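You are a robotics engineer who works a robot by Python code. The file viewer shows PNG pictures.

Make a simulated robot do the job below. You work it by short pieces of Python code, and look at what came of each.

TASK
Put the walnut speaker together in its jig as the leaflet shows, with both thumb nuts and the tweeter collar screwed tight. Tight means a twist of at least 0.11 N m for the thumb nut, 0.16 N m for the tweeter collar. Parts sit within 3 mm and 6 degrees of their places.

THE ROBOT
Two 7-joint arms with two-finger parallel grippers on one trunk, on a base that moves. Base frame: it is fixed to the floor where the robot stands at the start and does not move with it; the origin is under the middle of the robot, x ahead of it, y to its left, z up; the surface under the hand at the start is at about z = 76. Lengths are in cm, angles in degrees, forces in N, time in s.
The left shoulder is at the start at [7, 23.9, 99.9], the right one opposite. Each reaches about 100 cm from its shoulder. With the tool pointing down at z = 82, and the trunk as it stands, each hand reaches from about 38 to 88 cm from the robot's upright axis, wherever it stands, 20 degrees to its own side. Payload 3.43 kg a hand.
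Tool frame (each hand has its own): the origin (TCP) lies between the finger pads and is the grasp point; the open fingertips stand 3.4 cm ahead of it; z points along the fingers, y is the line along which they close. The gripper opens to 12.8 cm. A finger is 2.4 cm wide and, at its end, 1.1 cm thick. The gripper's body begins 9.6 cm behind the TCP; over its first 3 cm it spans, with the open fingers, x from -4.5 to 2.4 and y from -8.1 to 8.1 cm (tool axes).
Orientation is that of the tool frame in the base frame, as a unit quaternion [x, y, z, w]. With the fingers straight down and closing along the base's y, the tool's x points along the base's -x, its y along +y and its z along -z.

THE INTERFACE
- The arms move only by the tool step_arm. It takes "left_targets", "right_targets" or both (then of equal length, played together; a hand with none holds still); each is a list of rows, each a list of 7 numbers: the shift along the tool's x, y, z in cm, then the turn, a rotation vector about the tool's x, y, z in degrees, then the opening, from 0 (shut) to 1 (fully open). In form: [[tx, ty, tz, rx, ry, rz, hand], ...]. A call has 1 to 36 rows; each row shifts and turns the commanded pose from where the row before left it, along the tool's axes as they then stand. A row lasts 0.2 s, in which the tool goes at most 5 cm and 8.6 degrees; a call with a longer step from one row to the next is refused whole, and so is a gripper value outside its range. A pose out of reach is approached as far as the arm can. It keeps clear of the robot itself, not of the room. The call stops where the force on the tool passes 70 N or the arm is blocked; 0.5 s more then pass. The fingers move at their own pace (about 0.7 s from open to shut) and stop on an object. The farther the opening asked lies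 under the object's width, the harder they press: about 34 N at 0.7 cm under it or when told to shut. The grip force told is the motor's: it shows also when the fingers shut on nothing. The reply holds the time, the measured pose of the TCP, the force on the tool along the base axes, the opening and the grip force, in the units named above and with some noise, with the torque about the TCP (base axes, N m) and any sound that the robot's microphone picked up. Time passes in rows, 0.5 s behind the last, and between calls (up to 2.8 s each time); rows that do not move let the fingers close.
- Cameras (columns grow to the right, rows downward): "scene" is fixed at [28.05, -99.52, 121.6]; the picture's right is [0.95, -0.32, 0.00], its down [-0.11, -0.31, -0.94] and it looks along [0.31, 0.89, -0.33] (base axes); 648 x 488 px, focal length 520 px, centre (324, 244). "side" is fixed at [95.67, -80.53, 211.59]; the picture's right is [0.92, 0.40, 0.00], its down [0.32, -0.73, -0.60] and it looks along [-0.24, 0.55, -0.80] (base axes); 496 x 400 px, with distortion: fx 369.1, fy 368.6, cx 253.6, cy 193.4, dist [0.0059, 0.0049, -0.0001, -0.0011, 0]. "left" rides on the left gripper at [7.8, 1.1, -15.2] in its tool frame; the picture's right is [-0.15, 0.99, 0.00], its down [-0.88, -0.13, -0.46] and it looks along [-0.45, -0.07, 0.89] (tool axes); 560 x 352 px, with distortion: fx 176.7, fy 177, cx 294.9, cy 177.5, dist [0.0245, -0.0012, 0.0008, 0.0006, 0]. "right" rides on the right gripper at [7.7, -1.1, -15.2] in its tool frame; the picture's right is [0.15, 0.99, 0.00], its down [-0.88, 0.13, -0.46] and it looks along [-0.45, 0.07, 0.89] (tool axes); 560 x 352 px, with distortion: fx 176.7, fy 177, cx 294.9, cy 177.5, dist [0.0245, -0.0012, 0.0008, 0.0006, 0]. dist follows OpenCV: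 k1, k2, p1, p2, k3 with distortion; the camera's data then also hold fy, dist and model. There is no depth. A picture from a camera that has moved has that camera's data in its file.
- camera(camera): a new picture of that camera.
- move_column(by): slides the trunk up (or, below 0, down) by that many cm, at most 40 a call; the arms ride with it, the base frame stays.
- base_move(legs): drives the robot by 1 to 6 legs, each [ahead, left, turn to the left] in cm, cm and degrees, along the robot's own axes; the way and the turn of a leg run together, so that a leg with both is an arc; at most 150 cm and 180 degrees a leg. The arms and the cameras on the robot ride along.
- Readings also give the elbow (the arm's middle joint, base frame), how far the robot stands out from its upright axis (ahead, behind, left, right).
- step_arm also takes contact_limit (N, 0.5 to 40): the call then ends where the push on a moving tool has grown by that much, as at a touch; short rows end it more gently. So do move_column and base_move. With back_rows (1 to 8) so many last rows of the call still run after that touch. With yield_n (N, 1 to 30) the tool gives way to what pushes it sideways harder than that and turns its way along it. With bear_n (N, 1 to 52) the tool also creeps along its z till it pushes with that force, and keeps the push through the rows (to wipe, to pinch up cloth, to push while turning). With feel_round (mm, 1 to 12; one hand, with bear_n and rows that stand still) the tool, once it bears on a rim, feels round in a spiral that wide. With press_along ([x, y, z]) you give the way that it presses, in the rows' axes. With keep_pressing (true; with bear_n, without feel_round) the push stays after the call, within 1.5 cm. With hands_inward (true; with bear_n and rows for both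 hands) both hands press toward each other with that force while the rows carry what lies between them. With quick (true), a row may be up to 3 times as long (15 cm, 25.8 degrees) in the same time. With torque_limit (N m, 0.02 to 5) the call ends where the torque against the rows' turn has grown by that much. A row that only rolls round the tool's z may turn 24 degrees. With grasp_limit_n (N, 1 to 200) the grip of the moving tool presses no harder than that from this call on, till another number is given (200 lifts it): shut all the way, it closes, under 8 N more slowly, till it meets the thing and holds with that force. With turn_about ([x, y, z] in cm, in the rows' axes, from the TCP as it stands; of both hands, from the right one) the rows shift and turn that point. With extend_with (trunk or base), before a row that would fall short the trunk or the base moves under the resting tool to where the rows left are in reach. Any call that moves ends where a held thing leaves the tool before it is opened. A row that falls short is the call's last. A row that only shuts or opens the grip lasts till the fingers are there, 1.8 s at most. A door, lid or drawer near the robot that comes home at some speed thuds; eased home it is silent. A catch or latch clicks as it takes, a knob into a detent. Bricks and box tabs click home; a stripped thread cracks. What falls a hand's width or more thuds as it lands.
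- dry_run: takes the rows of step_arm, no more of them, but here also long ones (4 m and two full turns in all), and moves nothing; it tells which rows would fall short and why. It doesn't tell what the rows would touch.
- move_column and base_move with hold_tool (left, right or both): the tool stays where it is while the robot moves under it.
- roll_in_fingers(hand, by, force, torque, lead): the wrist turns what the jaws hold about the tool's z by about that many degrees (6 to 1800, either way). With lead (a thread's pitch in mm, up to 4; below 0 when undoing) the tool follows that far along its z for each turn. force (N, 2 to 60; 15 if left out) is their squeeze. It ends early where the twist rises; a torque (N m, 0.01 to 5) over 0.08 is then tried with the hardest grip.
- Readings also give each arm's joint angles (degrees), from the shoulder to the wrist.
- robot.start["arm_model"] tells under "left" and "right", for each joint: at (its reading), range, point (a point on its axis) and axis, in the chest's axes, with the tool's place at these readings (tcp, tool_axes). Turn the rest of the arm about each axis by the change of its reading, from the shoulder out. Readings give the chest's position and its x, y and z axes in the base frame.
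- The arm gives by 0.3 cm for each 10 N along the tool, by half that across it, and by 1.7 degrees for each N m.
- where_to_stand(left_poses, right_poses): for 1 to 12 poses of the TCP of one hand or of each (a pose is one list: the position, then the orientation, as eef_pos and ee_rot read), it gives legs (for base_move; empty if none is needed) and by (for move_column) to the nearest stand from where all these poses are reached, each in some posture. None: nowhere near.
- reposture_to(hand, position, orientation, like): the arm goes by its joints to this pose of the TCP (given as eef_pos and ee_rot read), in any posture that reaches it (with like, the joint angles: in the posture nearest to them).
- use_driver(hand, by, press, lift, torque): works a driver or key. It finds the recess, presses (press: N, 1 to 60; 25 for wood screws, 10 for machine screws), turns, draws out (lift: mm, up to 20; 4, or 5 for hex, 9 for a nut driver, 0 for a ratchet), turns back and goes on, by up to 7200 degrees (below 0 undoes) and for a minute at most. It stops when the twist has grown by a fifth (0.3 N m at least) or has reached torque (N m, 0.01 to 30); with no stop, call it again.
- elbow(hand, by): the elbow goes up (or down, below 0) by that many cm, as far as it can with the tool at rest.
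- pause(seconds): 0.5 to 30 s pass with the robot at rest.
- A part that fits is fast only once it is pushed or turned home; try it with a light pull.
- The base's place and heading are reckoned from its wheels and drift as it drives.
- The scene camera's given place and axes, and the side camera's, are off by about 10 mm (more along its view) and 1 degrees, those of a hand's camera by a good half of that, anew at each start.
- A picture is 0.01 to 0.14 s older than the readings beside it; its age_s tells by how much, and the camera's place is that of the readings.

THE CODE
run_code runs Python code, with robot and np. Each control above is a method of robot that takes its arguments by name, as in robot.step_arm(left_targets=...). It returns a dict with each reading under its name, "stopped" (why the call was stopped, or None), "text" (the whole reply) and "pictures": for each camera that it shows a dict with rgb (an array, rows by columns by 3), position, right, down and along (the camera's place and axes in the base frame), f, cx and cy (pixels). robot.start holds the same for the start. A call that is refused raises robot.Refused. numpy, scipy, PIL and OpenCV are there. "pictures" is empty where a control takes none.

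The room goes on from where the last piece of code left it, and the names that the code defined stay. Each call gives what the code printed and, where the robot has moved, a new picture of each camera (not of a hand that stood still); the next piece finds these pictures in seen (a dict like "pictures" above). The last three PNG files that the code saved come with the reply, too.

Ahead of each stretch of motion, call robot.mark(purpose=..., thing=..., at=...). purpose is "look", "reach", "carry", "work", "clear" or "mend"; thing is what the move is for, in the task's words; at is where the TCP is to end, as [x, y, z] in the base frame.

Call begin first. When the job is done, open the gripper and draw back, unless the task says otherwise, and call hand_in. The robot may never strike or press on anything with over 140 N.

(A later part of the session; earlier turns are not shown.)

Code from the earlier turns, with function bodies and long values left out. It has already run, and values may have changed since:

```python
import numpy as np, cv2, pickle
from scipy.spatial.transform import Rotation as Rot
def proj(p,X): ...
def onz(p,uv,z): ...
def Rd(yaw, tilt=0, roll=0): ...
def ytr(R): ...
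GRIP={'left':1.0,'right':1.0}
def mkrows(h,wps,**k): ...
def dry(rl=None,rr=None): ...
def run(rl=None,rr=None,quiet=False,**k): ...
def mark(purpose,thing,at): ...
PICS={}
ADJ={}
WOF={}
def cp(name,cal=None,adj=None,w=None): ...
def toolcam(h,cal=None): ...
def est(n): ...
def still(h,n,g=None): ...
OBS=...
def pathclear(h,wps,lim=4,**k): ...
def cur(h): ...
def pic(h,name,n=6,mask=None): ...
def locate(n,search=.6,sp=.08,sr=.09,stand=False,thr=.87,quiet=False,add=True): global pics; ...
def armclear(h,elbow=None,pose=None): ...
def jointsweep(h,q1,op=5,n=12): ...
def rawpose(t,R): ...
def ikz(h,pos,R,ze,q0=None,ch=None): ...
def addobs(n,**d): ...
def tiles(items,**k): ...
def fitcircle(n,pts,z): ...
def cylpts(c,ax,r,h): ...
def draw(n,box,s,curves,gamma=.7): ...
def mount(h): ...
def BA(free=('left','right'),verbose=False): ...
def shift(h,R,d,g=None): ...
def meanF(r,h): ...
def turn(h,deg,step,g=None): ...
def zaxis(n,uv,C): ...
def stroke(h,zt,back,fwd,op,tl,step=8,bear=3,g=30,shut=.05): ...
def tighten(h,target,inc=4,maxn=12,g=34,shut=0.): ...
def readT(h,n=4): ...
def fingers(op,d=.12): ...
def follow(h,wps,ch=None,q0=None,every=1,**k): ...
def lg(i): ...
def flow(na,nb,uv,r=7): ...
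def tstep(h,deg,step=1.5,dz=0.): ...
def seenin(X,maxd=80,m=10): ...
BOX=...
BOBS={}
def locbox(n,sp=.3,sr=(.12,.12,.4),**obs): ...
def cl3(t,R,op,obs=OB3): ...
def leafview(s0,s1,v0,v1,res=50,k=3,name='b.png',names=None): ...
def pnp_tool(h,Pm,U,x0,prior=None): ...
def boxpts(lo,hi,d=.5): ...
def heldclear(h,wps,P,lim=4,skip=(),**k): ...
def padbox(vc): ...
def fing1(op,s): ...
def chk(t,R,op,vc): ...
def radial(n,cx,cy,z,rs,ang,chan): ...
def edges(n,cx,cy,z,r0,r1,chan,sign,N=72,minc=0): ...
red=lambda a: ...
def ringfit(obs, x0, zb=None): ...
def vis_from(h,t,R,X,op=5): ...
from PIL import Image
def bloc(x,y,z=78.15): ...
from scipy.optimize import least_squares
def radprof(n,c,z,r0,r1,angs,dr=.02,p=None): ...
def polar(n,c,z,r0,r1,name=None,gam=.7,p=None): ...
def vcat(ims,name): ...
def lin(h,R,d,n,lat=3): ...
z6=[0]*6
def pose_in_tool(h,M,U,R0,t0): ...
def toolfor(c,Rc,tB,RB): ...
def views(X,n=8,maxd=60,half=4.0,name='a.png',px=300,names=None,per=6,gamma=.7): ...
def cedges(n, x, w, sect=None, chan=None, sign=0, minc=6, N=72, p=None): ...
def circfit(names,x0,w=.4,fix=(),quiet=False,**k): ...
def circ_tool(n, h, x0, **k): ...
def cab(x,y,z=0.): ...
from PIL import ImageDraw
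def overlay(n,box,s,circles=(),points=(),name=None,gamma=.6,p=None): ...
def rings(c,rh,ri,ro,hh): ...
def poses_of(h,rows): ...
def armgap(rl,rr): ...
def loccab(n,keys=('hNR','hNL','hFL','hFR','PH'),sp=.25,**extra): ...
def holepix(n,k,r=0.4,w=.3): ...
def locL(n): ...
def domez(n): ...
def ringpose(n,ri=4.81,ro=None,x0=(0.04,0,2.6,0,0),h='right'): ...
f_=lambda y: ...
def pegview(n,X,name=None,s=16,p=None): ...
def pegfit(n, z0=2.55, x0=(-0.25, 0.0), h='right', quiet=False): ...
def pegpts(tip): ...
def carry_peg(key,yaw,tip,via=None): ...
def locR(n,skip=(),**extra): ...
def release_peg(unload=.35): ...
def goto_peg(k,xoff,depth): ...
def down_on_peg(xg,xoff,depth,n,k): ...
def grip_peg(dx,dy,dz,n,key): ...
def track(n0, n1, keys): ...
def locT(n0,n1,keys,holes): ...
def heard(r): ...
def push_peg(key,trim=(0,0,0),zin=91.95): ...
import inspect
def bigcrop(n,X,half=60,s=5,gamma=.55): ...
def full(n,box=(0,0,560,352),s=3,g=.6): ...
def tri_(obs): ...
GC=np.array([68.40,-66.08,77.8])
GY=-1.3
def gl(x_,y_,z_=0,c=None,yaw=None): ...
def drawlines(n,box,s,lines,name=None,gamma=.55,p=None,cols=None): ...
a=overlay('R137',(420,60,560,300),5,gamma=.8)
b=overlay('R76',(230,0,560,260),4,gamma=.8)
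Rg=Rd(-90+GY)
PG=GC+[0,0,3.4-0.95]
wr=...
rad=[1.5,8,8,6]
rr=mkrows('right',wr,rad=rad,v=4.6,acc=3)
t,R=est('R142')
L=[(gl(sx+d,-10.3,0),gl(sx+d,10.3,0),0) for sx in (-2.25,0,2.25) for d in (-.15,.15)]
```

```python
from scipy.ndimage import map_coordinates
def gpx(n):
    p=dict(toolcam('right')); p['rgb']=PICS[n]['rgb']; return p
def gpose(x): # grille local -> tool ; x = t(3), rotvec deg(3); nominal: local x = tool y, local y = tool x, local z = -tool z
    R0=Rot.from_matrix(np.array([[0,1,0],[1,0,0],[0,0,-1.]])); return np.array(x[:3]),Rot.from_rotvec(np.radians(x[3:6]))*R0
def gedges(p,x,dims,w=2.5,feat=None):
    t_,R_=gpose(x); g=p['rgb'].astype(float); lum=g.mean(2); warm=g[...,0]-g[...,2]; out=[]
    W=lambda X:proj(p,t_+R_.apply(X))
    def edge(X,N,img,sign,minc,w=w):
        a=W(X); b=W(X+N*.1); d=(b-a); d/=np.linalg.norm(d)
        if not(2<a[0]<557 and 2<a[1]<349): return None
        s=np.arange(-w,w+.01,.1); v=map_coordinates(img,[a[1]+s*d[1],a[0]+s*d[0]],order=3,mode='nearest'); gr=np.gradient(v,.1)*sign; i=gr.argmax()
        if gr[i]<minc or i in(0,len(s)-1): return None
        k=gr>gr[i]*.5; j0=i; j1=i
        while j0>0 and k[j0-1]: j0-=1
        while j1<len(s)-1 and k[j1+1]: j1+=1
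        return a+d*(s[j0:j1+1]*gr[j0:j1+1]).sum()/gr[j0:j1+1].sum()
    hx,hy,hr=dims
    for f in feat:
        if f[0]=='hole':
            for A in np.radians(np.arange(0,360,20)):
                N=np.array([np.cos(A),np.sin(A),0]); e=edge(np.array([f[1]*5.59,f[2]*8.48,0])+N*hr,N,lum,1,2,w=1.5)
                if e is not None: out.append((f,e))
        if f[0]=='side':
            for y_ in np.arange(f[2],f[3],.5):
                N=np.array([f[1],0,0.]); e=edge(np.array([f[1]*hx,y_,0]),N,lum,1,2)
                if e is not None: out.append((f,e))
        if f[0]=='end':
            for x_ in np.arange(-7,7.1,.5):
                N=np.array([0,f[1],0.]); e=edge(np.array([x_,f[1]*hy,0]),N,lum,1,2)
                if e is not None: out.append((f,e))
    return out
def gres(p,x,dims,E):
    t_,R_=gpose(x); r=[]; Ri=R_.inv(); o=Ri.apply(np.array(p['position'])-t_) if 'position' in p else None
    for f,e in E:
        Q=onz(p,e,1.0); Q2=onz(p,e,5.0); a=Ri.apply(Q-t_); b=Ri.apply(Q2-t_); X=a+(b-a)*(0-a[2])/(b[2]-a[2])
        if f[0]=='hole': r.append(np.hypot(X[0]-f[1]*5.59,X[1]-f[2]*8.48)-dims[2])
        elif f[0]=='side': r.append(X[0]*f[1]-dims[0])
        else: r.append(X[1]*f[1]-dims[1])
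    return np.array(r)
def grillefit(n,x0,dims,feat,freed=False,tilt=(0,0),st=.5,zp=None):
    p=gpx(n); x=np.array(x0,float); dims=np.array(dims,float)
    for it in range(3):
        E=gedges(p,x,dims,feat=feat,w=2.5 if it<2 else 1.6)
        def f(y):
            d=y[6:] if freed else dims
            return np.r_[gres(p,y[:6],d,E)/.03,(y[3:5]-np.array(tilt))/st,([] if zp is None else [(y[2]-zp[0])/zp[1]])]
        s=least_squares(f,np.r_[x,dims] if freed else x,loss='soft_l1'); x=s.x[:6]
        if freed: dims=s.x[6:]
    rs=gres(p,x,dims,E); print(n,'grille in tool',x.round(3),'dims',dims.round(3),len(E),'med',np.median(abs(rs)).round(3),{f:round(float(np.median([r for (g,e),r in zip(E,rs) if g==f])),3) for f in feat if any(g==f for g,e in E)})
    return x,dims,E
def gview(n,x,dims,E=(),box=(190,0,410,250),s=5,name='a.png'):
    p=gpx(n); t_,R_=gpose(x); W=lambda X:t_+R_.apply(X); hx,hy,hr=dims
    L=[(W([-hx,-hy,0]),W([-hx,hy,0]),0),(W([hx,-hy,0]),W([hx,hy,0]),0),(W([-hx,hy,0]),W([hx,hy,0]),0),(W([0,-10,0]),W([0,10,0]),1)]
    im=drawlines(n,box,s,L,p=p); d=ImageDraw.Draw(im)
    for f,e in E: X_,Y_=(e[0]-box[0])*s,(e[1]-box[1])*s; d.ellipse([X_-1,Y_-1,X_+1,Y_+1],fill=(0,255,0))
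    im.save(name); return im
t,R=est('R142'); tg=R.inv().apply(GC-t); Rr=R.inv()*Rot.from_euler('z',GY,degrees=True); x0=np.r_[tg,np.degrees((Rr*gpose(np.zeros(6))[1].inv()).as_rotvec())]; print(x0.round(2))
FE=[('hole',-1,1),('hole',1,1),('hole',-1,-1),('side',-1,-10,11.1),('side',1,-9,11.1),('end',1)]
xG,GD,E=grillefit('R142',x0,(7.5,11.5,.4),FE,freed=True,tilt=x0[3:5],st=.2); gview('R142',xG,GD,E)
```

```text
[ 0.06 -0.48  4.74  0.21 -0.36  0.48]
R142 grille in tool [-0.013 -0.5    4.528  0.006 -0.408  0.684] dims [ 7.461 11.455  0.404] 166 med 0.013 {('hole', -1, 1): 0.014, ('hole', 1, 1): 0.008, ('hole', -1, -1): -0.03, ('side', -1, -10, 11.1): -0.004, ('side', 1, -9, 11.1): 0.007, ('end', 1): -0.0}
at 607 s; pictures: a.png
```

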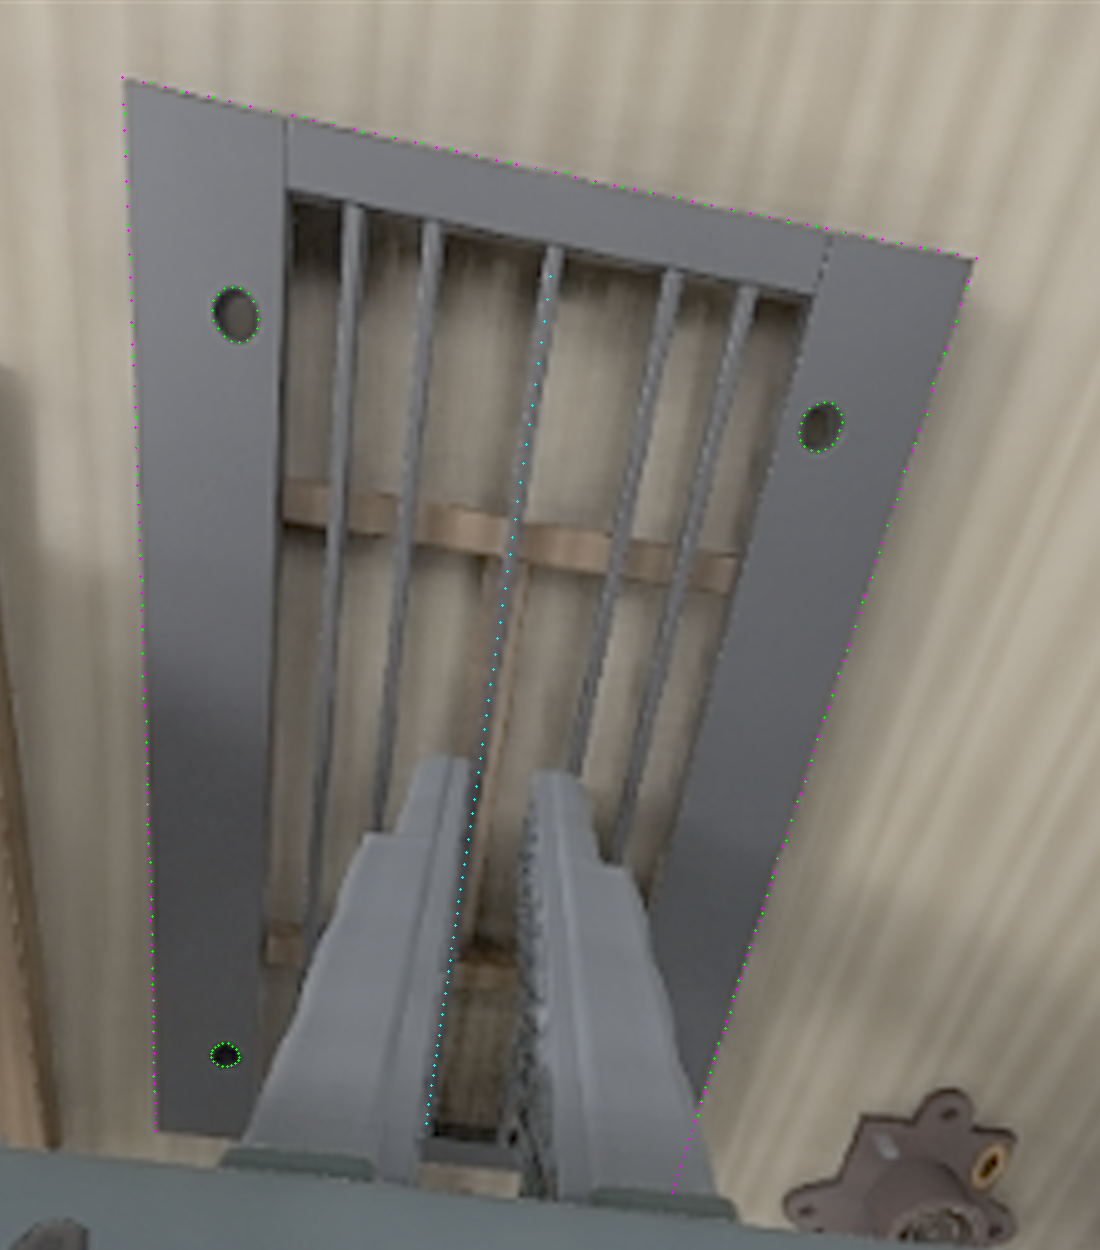

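```python
o=GRIP['right']
rr=[[0,-0.38,0.4,0,-0.3,0.5,o],[0,-0.1,0.5,0,-0.1,0.18,o],[0,0,0.7,0,0,0,o],[0,0,0.45,0,0,0,o]]
r=run(rr=rr,contact_limit=4)
pic('right','R143')
xG,_,E=grillefit('R143',[0,0,2.5,0,0,0],GD,FE,st=.5); gview('R143',xG,GD,E)
```

```text
>> None ["right joints allow a turn about the tool's z of: [260.0, -80.0]"]
right p [ 68.11 -66.03  80.43] ytr [-91.86   0.09   0.07] open 1.25 gf 0.1 F [ 0.4 -0.9  0.1] T [-0.03  0.    0.01] q [55.1, 65.0, -93.2, 57.1, -82.5, 52.4, -89.9] elb [ 41. -62. 124.]
R143 grille in tool [-0.043  0.013  2.525 -0.05   0.164 -0.351] dims [ 7.461 11.455  0.404] 167 med 0.012 {('hole', -1, 1): 0.014, ('hole', 1, 1): 0.005, ('hole', -1, -1): -0.024, ('side', -1, -10, 11.1): 0.001, ('side', 1, -9, 11.1): 0.001, ('end', 1): -0.001}
at 609 s; pictures: scene, right, side, a.png
```

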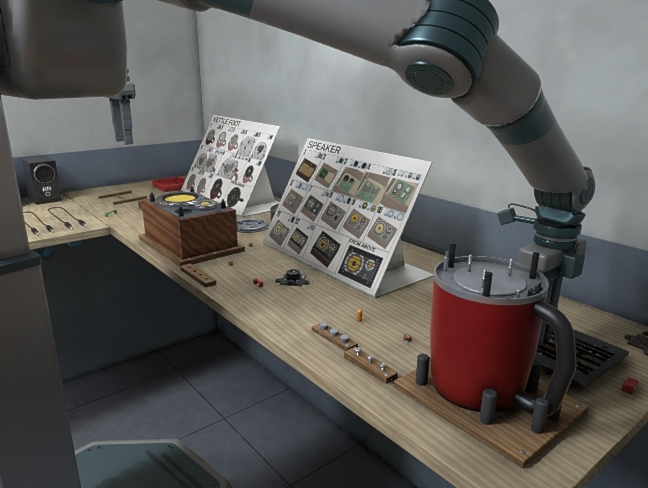

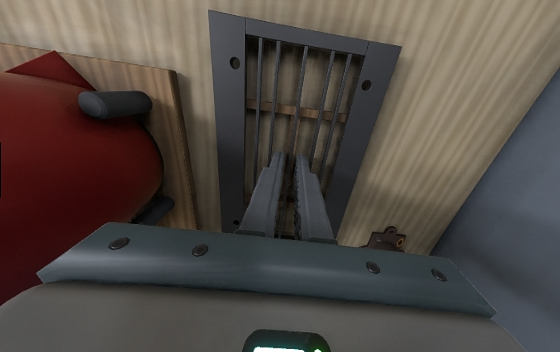

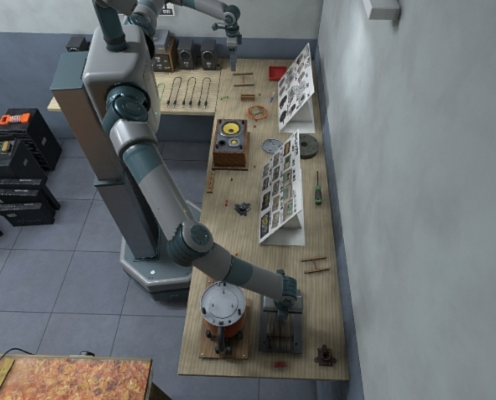

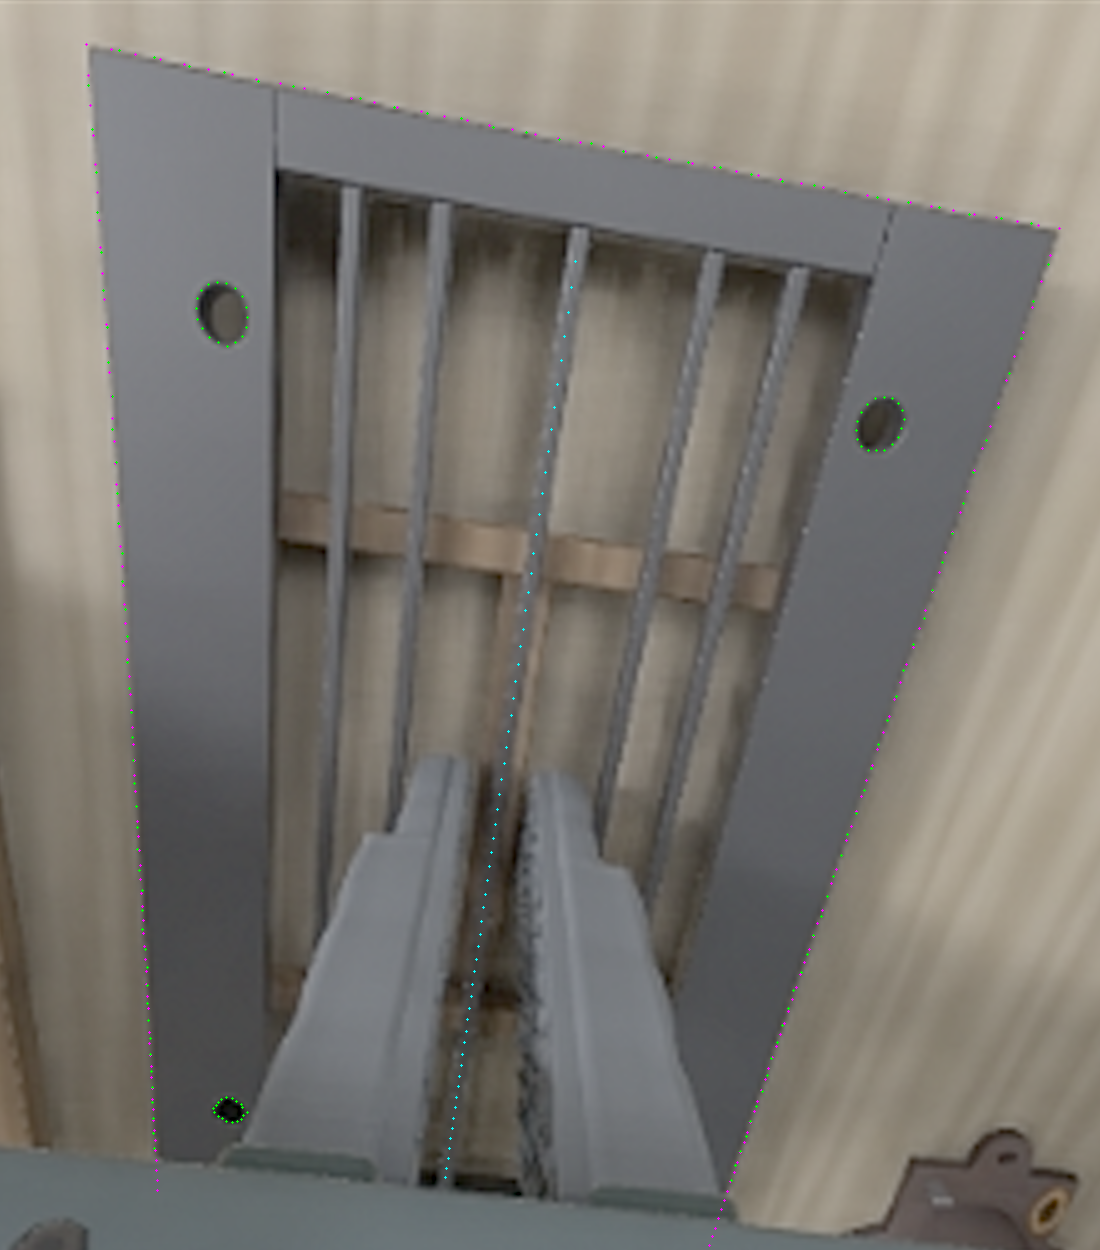

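```python
r=run(rr=[[0,0,0.1,0,0.1,-0.2,GRIP['right']],z6+[0],z6+[0]],grasp_limit_n=200)
pic('right','R144'); xG1,_,E=grillefit('R144',xG,GD,FE,st=.5)
mark('carry','grille',[45.125,18.035,91.8])
R=cur('right')[1]
r=run(rr=[shift('right',R,np.array([0,0,d])) for d in (.25,.5,.7,.5)]+still('right',2))
pic('right','R145'); xG2,_,E=grillefit('R145',xG1,GD,FE,st=2); gview('R145',xG2,GD,E)
```

```text
>> None ["right joints allow a turn about the tool's z of: [260.0, -80.0]"]
right p [ 68.23 -65.88  80.31] ytr [-91.44  -0.     0.  ] open 0.24 gf 34.0 F [-0.1  0.2  1. ] T [0.01 0.02 0.01] q [55.0, 64.8, -93.2, 56.8, -82.5, 52.5, -90.6] elb [ 41. -62. 124.]
R144 grille in tool [-0.013 -0.006  2.412 -0.063  0.243 -0.016] dims [ 7.461 11.455  0.404] 167 med 0.012 {('hole', -1, 1): 0.013, ('hole', 1, 1): 0.009, ('hole', -1, -1): -0.017, ('side', -1, -10, 11.1): -0.001, ('side', 1, -9, 11.1): 0.004, ('end', 1): -0.003}
>> None ["right joints allow a turn about the tool's z of: [260.0, -80.0]"]
right p [ 68.19 -65.94  82.34] ytr [-91.44  -0.     0.  ] open 0.24 gf 33.8 F [-0.3 -0.7 -0.3] T [-0.01  0.02  0.  ] q [56.7, 66.7, -93.1, 59.8, -83.8, 54.1, -89.0] elb [ 40. -63. 125.]
R145 grille in tool [-0.009 -0.01   2.416 -0.121  0.185 -0.006] dims [ 7.461 11.455  0.404] 162 med 0.011 {('hole', -1, 1): 0.011, ('hole', 1, 1): 0.013, ('hole', -1, -1): -0.021, ('side', -1, -10, 11.1): -0.004, ('side', 1, -9, 11.1): 0.002, ('end', 1): -0.003}
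at 611 s; pictures: scene, right, side, a.png
```

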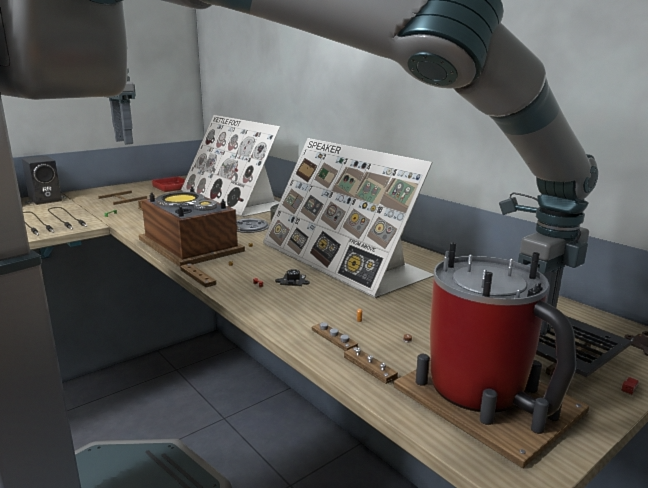

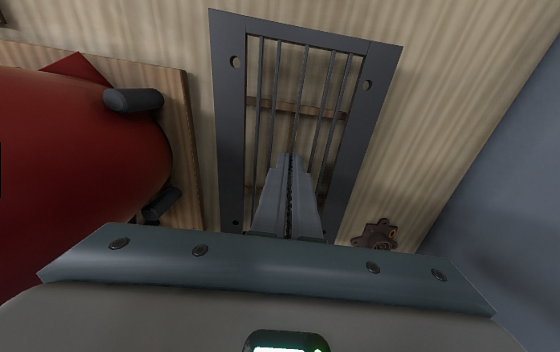

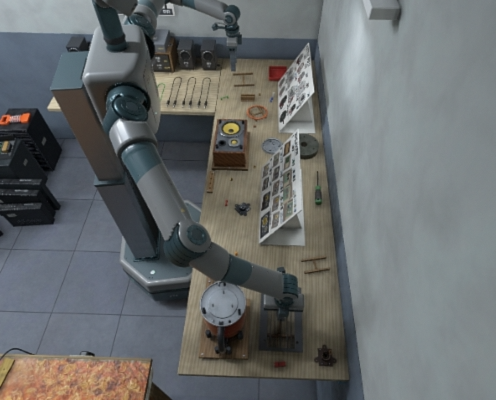

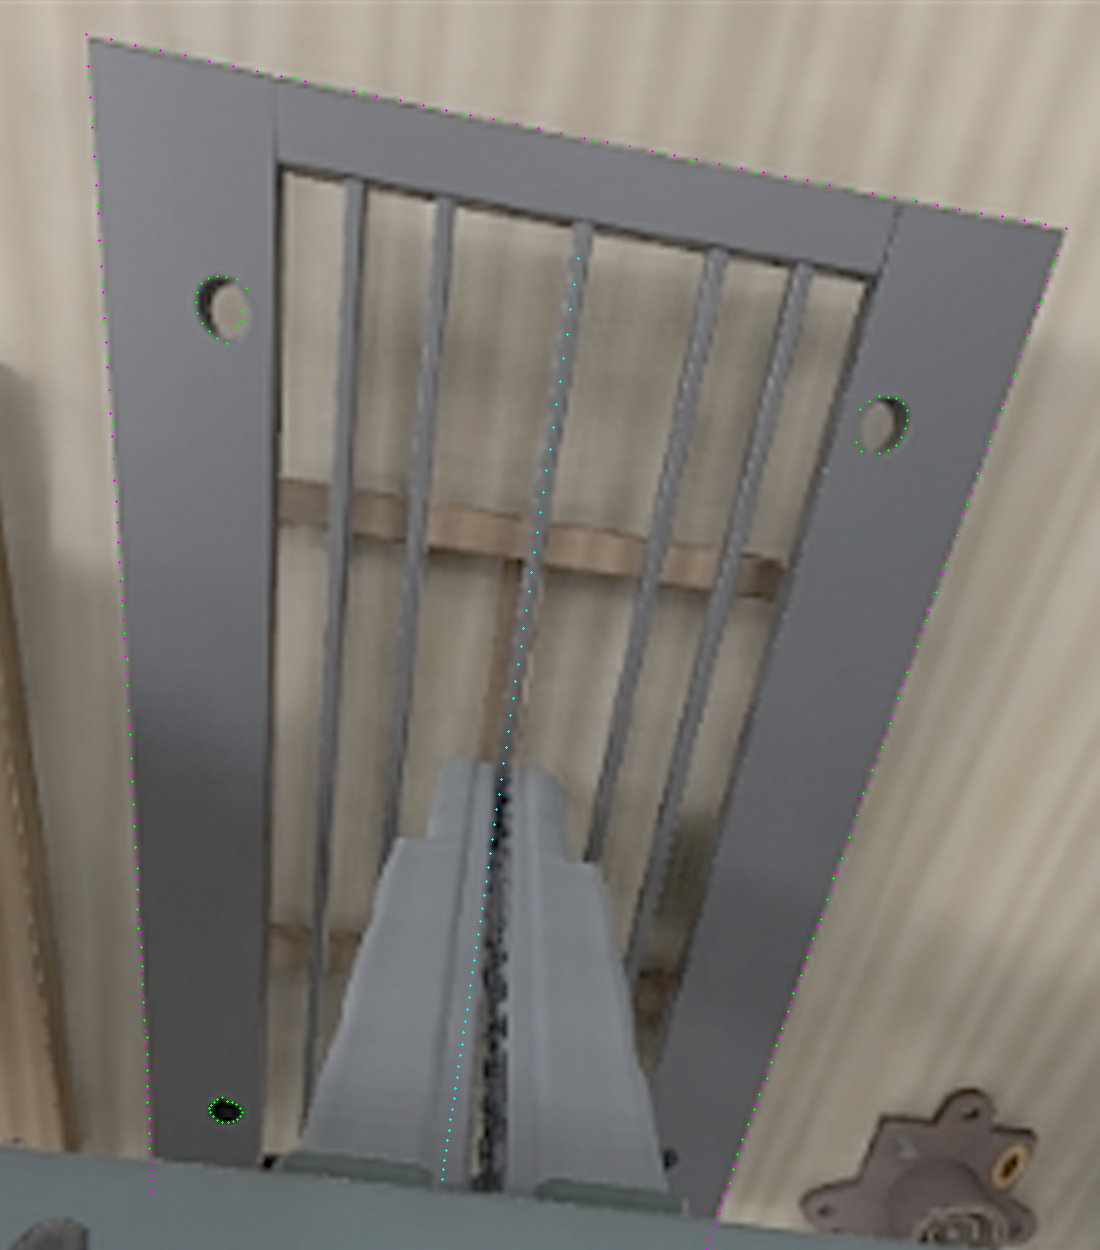

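```python
GP=np.array([[a,b,c] for a in np.linspace(-11.5,11.5,13) for b in np.linspace(-7.5,7.5,9) for c in (2.4,3.15)])
t,R=cur('right'); Rh=Rd(-90.39); TH_=np.array([45.125,18.035,93.8])
wr=[(np.array([68.2,-65.5,99.0]),R,None),(np.array([58,-44,104.5]),Rh,None),(np.array([47.5,-14,100.5]),Rh,None),(TH_+[0,0,3.0],Rh,None),(TH_,Rh,None)]
rad=[7,9,9,2.5]
print(pathclear('right',wr,rad=rad,lim=6)); print(heldclear('right',wr,GP,rad=rad,lim=7))
rr=mkrows('right',wr,rad=rad,v=3.6,acc=4); print(len(rr)); dry(None,rr)
print(np.round([np.linalg.norm(q[:3]) for q in rr],1))
print(armgap([z6+[GRIP['left']]],rr))
```

```text
{'table': (3.7, 'finger', [68.0, -66.0, 83.0]), 'kettle': (4.5, 'body', [68.0, -66.0, 83.0]), 'grille': (1.1, 'finger', [68.0, -66.0, 83.0])}
{'table': (3.9, [68.0, -66.0, 83.0]), 'kettle': (2.5, [64.0, -57.0, 101.0]), 'grille': (1.4, [68.0, -66.0, 83.0]), 'leafS': (5.3, [61.0, -50.0, 103.0]), 'strutS': (7.0, [58.0, -44.0, 104.0]), 'cab': (3.5, [45.0, 18.0, 94.0])}
34
34 rows: every row is in reach
[0.4 1.3 2.2 3.1 3.5 3.5 3.5 3.5 3.5 3.5 3.5 3.5 3.5 3.5 3.5 3.5 3.5 3.5 3.5 3.5 3.5 3.5 3.5 3.5 3.5 3.5 3.5 3.5 3.5 3.5 3.1 2.1 1.3 0.4]
(np.float64(19.7), 32, 34)
at 611 s; pictures: scene, side
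```

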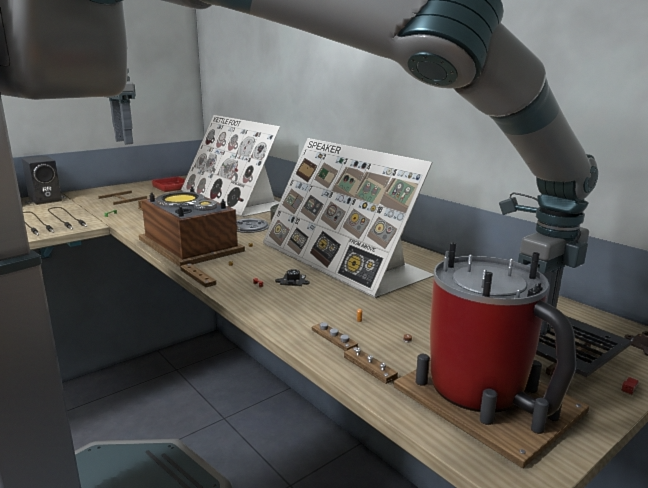

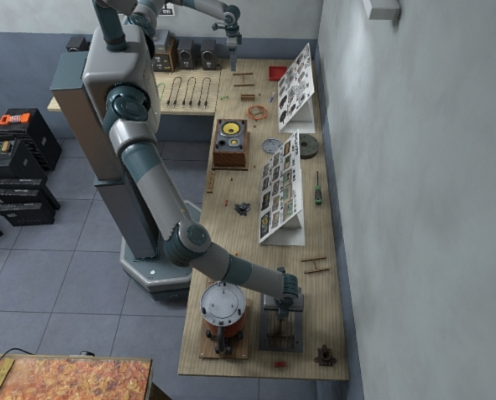

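```python
wr=[(np.array([68.4,-65.7,103.0]),R,None),(np.array([58,-44,106.5]),Rh,None),(np.array([47.5,-14,101.5]),Rh,None),(TH_+[0,0,3.0],Rh,None),(TH_,Rh,None)]
pc=pathclear('right',wr,rad=rad,lim=6); hc=heldclear('right',wr,GP,rad=rad,lim=7); print(pc); print(hc)
rr=mkrows('right',wr,rad=rad,v=3.7,acc=4); print(len(rr)); dry(None,rr)
assert hc['kettle'][0]>3.4 and len(rr)<=36
r=run(rr=rr)
pic('right','R146'); Image.fromarray(((PICS['R146']['rgb']/255.)**.6*255).astype(np.uint8)).crop((190,0,420,250)).resize((1150,1250),Image.BICUBIC).save('a.png')
```

```text
{'table': (3.7, 'finger', [68.0, -66.0, 83.0]), 'kettle': (4.6, 'body', [68.0, -66.0, 83.0]), 'grille': (1.1, 'finger', [68.0, -66.0, 83.0])}
{'table': (3.9, [68.0, -66.0, 83.0]), 'kettle': (4.0, [65.0, -59.0, 104.0]), 'grille': (1.4, [68.0, -66.0, 83.0]), 'leafS': (6.4, [61.0, -50.0, 105.0]), 'cab': (3.5, [45.0, 18.0, 94.0])}
34
34 rows: every row is in reach
>> None ["right joints allow a turn about the tool's z of: [160.0, -200.0]"]
right p [45.51 17.87 93.55] ytr [-90.62   0.03   0.16] open 0.24 gf 34.4 F [-0.2 -0.3 -1. ] T [ 0.05  0.01 -0.02] q [66.2, -5.4, -96.2, 98.9, -114.3, 90.0, 24.2] elb [ 56. -15. 119.]
at 619 s; pictures: scene, right, side, a.png
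```

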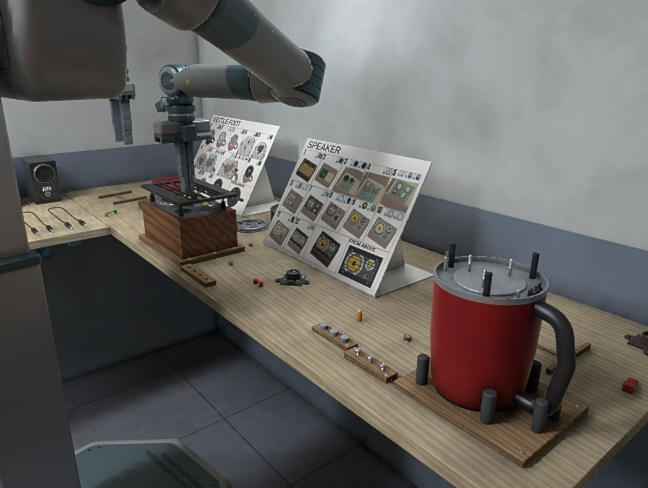

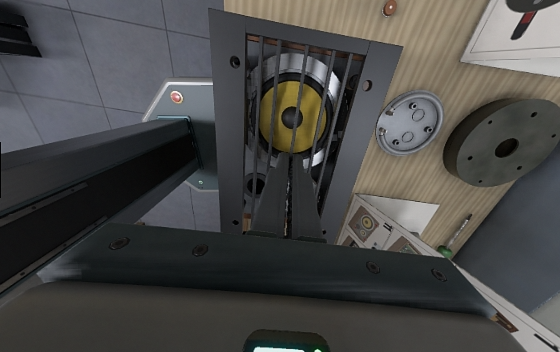

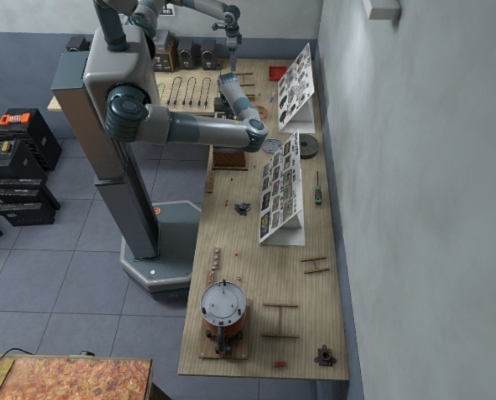

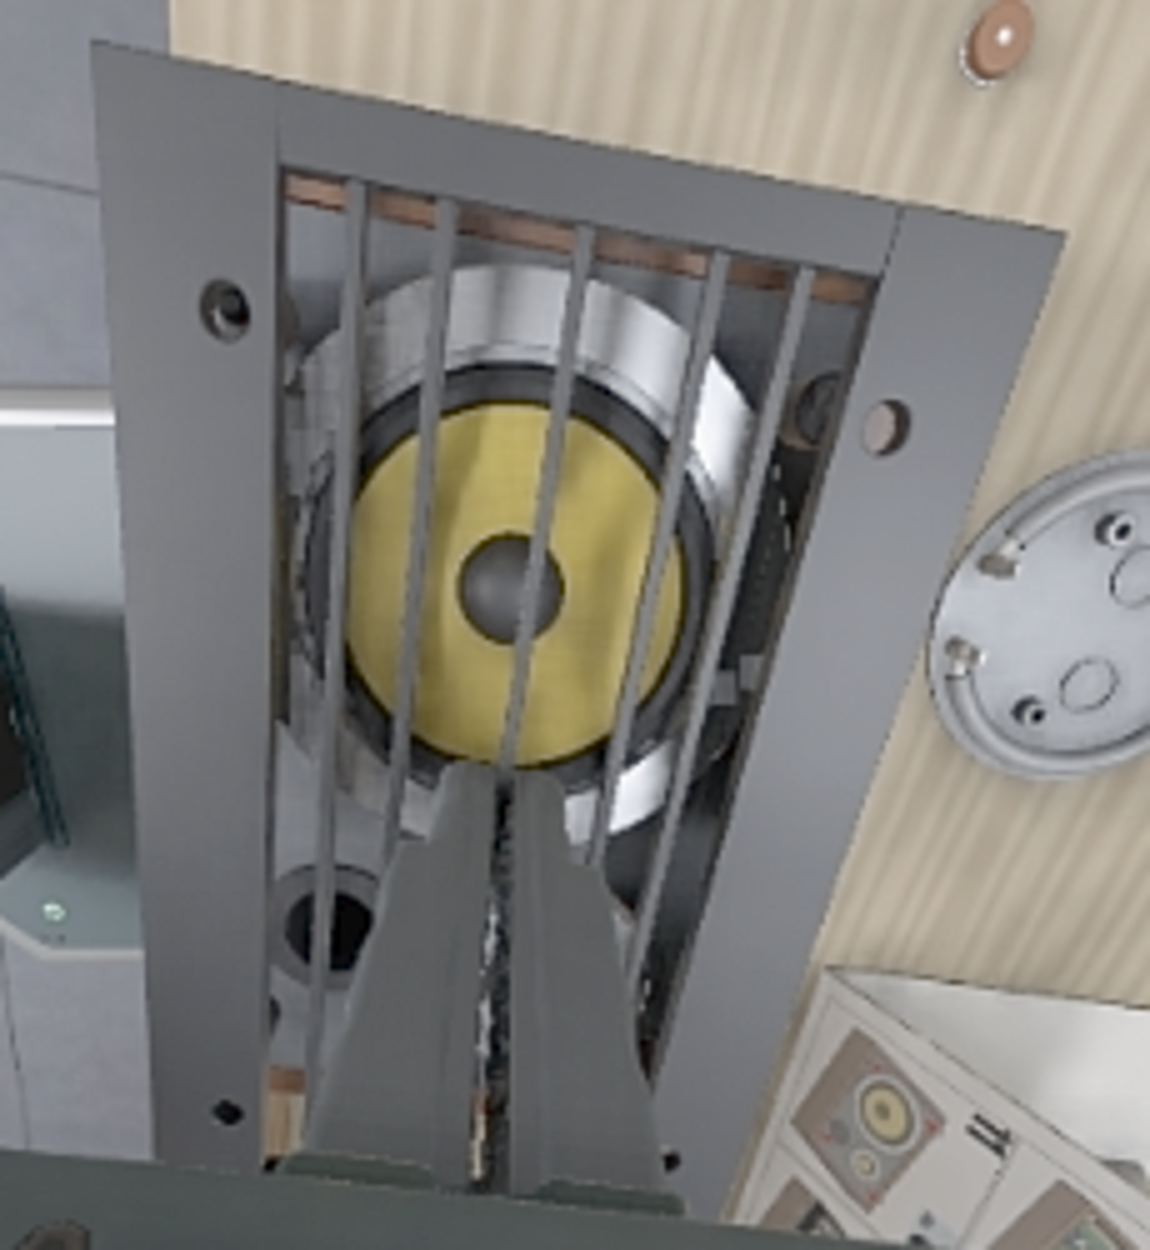

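```python
print(WOF)
xG3,_,E=grillefit('R146',xG2,GD,[('hole',1,1),('hole',-1,-1),('side',-1,-10,5),('side',1,-9,11.1),('end',1)],st=2)
t,R=est('R146'); print(t,ytr(R))
for n in ('R139','R140','R141'):
    c=np.array([41.49,12.64,87.3]); xp=circfit([n],(41.49,12.64,87.3,1.3),w=.5,fix=(2,),chan=(.33,.33,.33),sign=1,quiet=True); xc=circfit([n],(47.28,12.44,88.4,2.85),w=.5,fix=(2,),chan=(.33,.33,.33),sign=-1,quiet=True)
    BOX['COL']=np.array([47.28,12.43,88.4]); BOBS[n]={}
    locbox(n,sp=.2,PT=tuple(proj(cp(n),xp[:3])),COL=tuple(proj(cp(n),xc[:3])))
NS=['R134','R135','R139','R140','R141']
cone=circfit(NS,(45.15,22,87.8,4.0),w=.5,chan=(.5,.5,-1),sign=-1)
cap=circfit(NS,(45.15,22,86.8,1.25),w=.4,chan=(.5,.5,-1),sign=1)
ringo=circfit(NS,(45.15,22,87.97,6.08),w=.3,fix=(2,),chan=(.33,.33,.33),sign=-1,sect=[(-20,200)])
```

```text
{1: array([-0.241, -0.071, -0.001]), 2: array([-0.082,  0.26 , -0.106])}
(n, x, w, sect=None, chan=None, sign=0, minc=6, N=72, p=None)
R146 grille in tool [-0.028 -0.027  2.386 -0.364  0.439 -0.052] dims [ 7.461 11.455  0.404] 122 med 0.017 {('hole', 1, 1): 0.02, ('hole', -1, -1): -0.037, ('side', -1, -10, 5): 0.002, ('side', 1, -9, 11.1): -0.001, ('end', 1): -0.001}
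[45.482 17.689 93.628] [-90.515   0.117   0.096]
R139 adj [-0.05  0.01 -0.03  0.    0.01 -0.03] res {'PT': [0.0, -0.0], 'COL': [-0.0, -0.0]} tool [39.387  9.642 92.658] [-90.02    0.172  -0.045]
R140 adj [-0.19  0.08 -0.08  0.01  0.02  0.03] res {'PT': [-0.0, 0.0], 'COL': [-0.0, -0.1]} tool [39.405  9.563 92.307] [-90.02    0.161   0.028]
R141 adj [-0.12  0.09 -0.04  0.01  0.02  0.  ] res {'PT': [-0.0, -0.0], 'COL': [-0.0, -0.0]} tool [39.521  9.59  93.45 ] [-90.043   0.349  -0.054]
[45.124 21.997 87.79   3.813] n 246 med 0.01
[45.127 21.998 86.277  1.29 ] n 360 med 0.01
[45.194 22.108 87.97   6.093] n 217 med 0.028
at 619 s; pictures: none, as the robot has not moved
```

```python
CIR={'cone':(np.array([45.124,21.997,87.79,3.813]),dict(chan=(.5,.5,-1),sign=-1,minc=12)),'cap':(np.array([45.127,21.998,86.277,1.29]),dict(chan=(.5,.5,-1),sign=1,minc=10)),'port':(np.array([41.49,12.64,87.3,1.295]),dict(chan=(.33,.33,.33),sign=1,minc=5))}
def gmask(n,x,grow=.13):
    # pixels hidden by the held grille and the fingers
    p=gpx(n); t_,R_=gpose(x); m=np.zeros((352,560),np.uint8)
    def poly(x0,x1,y0,y1):
        for ya,yb in zip(np.linspace(y0,y1,9)[:-1],np.linspace(y0,y1,9)[1:]):
            P=np.array([t_+R_.apply([a,b,c]) for a in (x0-grow,x1+grow) for b in (ya-grow,yb+grow) for c in (0,-.65)])
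            cv2.fillConvexPoly(m,cv2.convexHull((proj(p,P)*16).round().astype(np.int32)),1,shift=4)
    for sx in (-3.65,-2.25,0,2.25,3.65): poly(sx-.15,sx+.15,-11,11)
    poly(-7.5,-4.78,-11.5,11.5); poly(4.78,7.5,-11.5,11.5); poly(-7.5,7.5,10.3,11.5)
    cv2.fillPoly(m,[np.array([[277,150],[303,152],[306,169],[313,172],[328,245],[246,232],[266,166],[275,165]],np.int32)],1)
    return m.astype(bool)
def locspk(n,xg,sp=.4,view=True):
    a=ADJ.get(n,np.zeros(6)); M=gmask(n,xg)
    for it in range(4):
        p=dict(cp(n,adj={n:a})); p['mask']=M; E={k:cedges(n,c,.55 if it==0 else .22,p=p,N=96 if k=='cone' else 48,**kw) for k,(c,kw) in CIR.items()}
        # seam between the baffle and the left wall
        A0,A1=BOX['boxNLi'],BOX['boxFLi']; warm=(p['rgb'][...,0].astype(float)-p['rgb'][...,2]); Ls=[]
        for s_ in np.linspace(.05,.95,60):
            X=A0+(A1-A0)*s_; ss=np.arange(-.4,.41,.02); uv=proj(p,X+np.outer(ss,[0,1,0])); v=map_coordinates(warm,[uv[:,1],uv[:,0]],order=3); g=np.gradient(v); i=g.argmax()
            if 2<i<len(ss)-3 and g[i]>1.2 and not M[int(round(uv[i,1])),int(round(uv[i,0]))]: Ls.append(uv[i])
        Ls=np.array(Ls).reshape(-1,2); dl=(A1-A0)[:2]/np.linalg.norm((A1-A0)[:2]); nl=np.array([-dl[1],dl[0]])
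        def f(y,split=False):
            q=cp(n,adj={n:y[:6]}); r={}
            for k,(c,kw) in CIR.items():
                if len(E[k]): r[k]=(np.linalg.norm(np.array([onz(q,uv,c[2]) for uv in E[k]])[:,:2]-c[:2],axis=1)-c[3])/.03
            if len(Ls): r['seam']=((np.array([onz(q,uv,87.12) for uv in Ls])[:,:2]-A0[:2])@nl-y[6])/.05
            return r if split else np.r_[np.concatenate(list(r.values())),y[:3]/sp,y[3:6]/np.array([.12,.12,.5]),y[6]/.05]
        s=least_squares(f,np.r_[a,0],loss='soft_l1'); a=s.x[:6]
    ADJ[n]=a; t,R=est(n); print(n,'adj',s.x.round(2),{k:(len(v),round(float(np.median(abs(v))*.03),3)) for k,v in f(s.x,True).items()},'tool',t,ytr(R))
    t_,R_=gpose(xg); H={k:t+R.apply(t_+R_.apply([a_*5.59,b_*8.48,-.7])) for k,a_,b_ in (('hNR',-1,-1),('hNL',-1,1),('hFL',1,1),('hFR',1,-1))}
    D={k:np.r_[BOX[k][:2]-H[k][:2],H[k][2]] for k in H}; print({k:v.round(2).tolist() for k,v in D.items()})
    d=np.mean([v for v in D.values()],0); c=np.mean(list(H.values()),0)
    yaw=np.degrees(sum((H[k]-c)[0]*D[k][1]-(H[k]-c)[1]*D[k][0] for k in H)/sum(((H[k]-c)[:2]**2).sum() for k in H)); print('need shift',d[:2].round(3),'yaw',round(yaw,2),'bottom z',d[2].round(2))
    if view:
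        im=overlay(n,(220,25,385,215),7,[c for c,kw in CIR.values()]+[(*BOX[k][:2],89.3,.3) for k in ('hNL','hFL','hNR')]+[(*BOX[k][:2],88.65,.62) for k in ('hNL','hFL','hNR')]); dd=ImageDraw.Draw(im)
        for e in list(E.values())+[Ls]:
            for q in e: X_,Y_=(q[0]-220)*7,(q[1]-25)*7; dd.ellipse([X_-1.5,Y_-1.5,X_+1.5,Y_+1.5],fill=(255,0,0))
        im.save('a.png')
    return d,yaw
xGh=(xG2+xG3)/2
d,yw=locspk('R146',xGh)
```

```text
R146 adj [-0.06  0.12 -0.02  0.06 -0.03 -0.07 -0.  ] {'cone': (49, 0.001), 'cap': (36, 0.019), 'port': (17, 0.002), 'seam': (20, 0.012)} tool [45.423 17.82  93.596] [-90.586   0.052   0.129]
{'hNR': [-0.27, 0.22, 90.42], 'hNL': [-0.31, 0.22, 90.5], 'hFL': [-0.31, 0.25, 90.57], 'hFR': [-0.26, 0.25, 90.49]}
need shift [-0.289  0.233] yaw 0.17 bottom z 90.5
at 619 s; pictures: a.png
```

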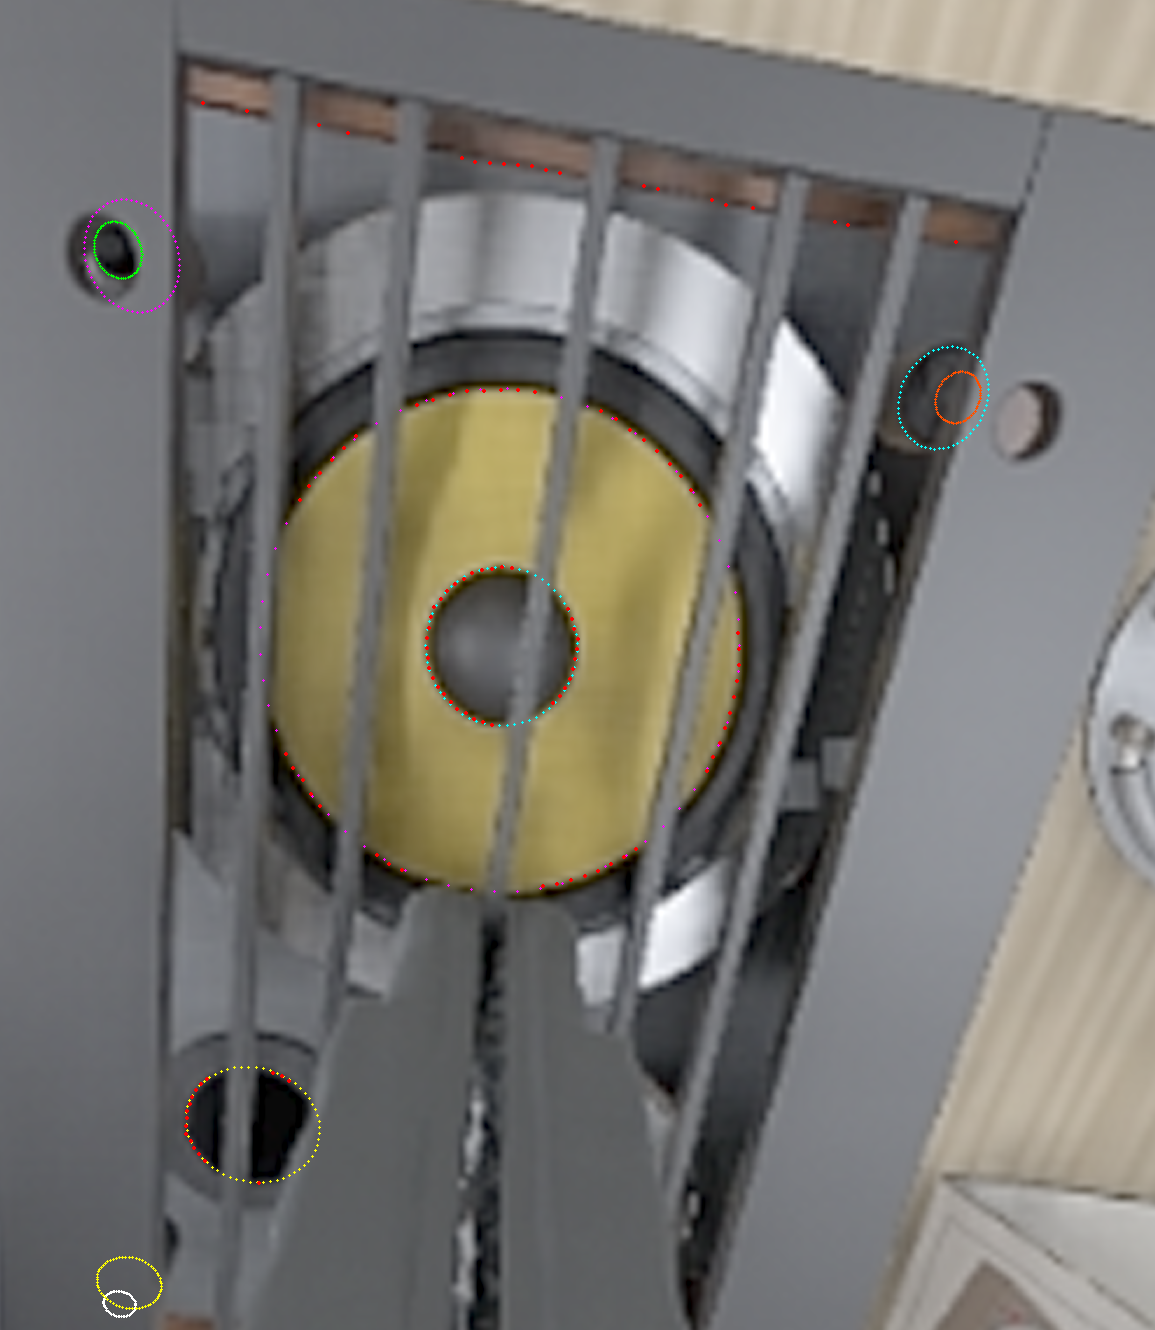

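```python
R=cur('right')[1]
rr=lin('right',R,np.array([d[0]*.9,d[1]*.9,-0.85]),3,lat=2); rr[0][5]=-yw*.8
r=run(rr=rr,contact_limit=4)
pic('right','R147')
FH=[('hole',1,1),('hole',-1,-1),('side',-1,-10,5),('side',1,-9,11.1),('end',1)]
xG4,_,E=grillefit('R147',xGh,GD,FH,st=2); d,yw=locspk('R147',(xG2+xG3+xG4)/3)
```

```text
>> None ["right joints allow a turn about the tool's z of: [170.0, -200.0]"]
right p [45.04 18.11 92.81] ytr [-90.62   0.03   0.16] open 0.24 gf 33.7 F [ 0.2 -0.7 -2.6] T [ 0.01 -0.04  0.02] q [65.6, -5.9, -96.9, 98.3, -115.0, 89.5, 24.4] elb [ 56. -14. 118.]
R147 grille in tool [-0.027 -0.017  2.394 -0.118  0.519 -0.036] dims [ 7.461 11.455  0.404] 128 med 0.013 {('hole', 1, 1): 0.013, ('hole', -1, -1): -0.034, ('side', -1, -10, 5): 0.003, ('side', 1, -9, 11.1): 0.001, ('end', 1): -0.001}
R147 adj [-0.09 -0.05 -0.08  0.06 -0.03 -0.21 -0.  ] {'cone': (46, 0.0), 'cap': (38, 0.019), 'port': (12, 0.019), 'seam': (32, 0.01)} tool [45.001 18.061 92.872] [-90.665  -0.015   0.195]
{'hNR': [0.16, -0.03, 89.68], 'hNL': [0.09, -0.03, 89.79], 'hFL': [0.09, 0.01, 89.87], 'hFR': [0.17, 0.01, 89.75]}
need shift [ 0.129 -0.01 ] yaw 0.24 bottom z 89.77
at 620 s; pictures: scene, right, side, a.png
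```

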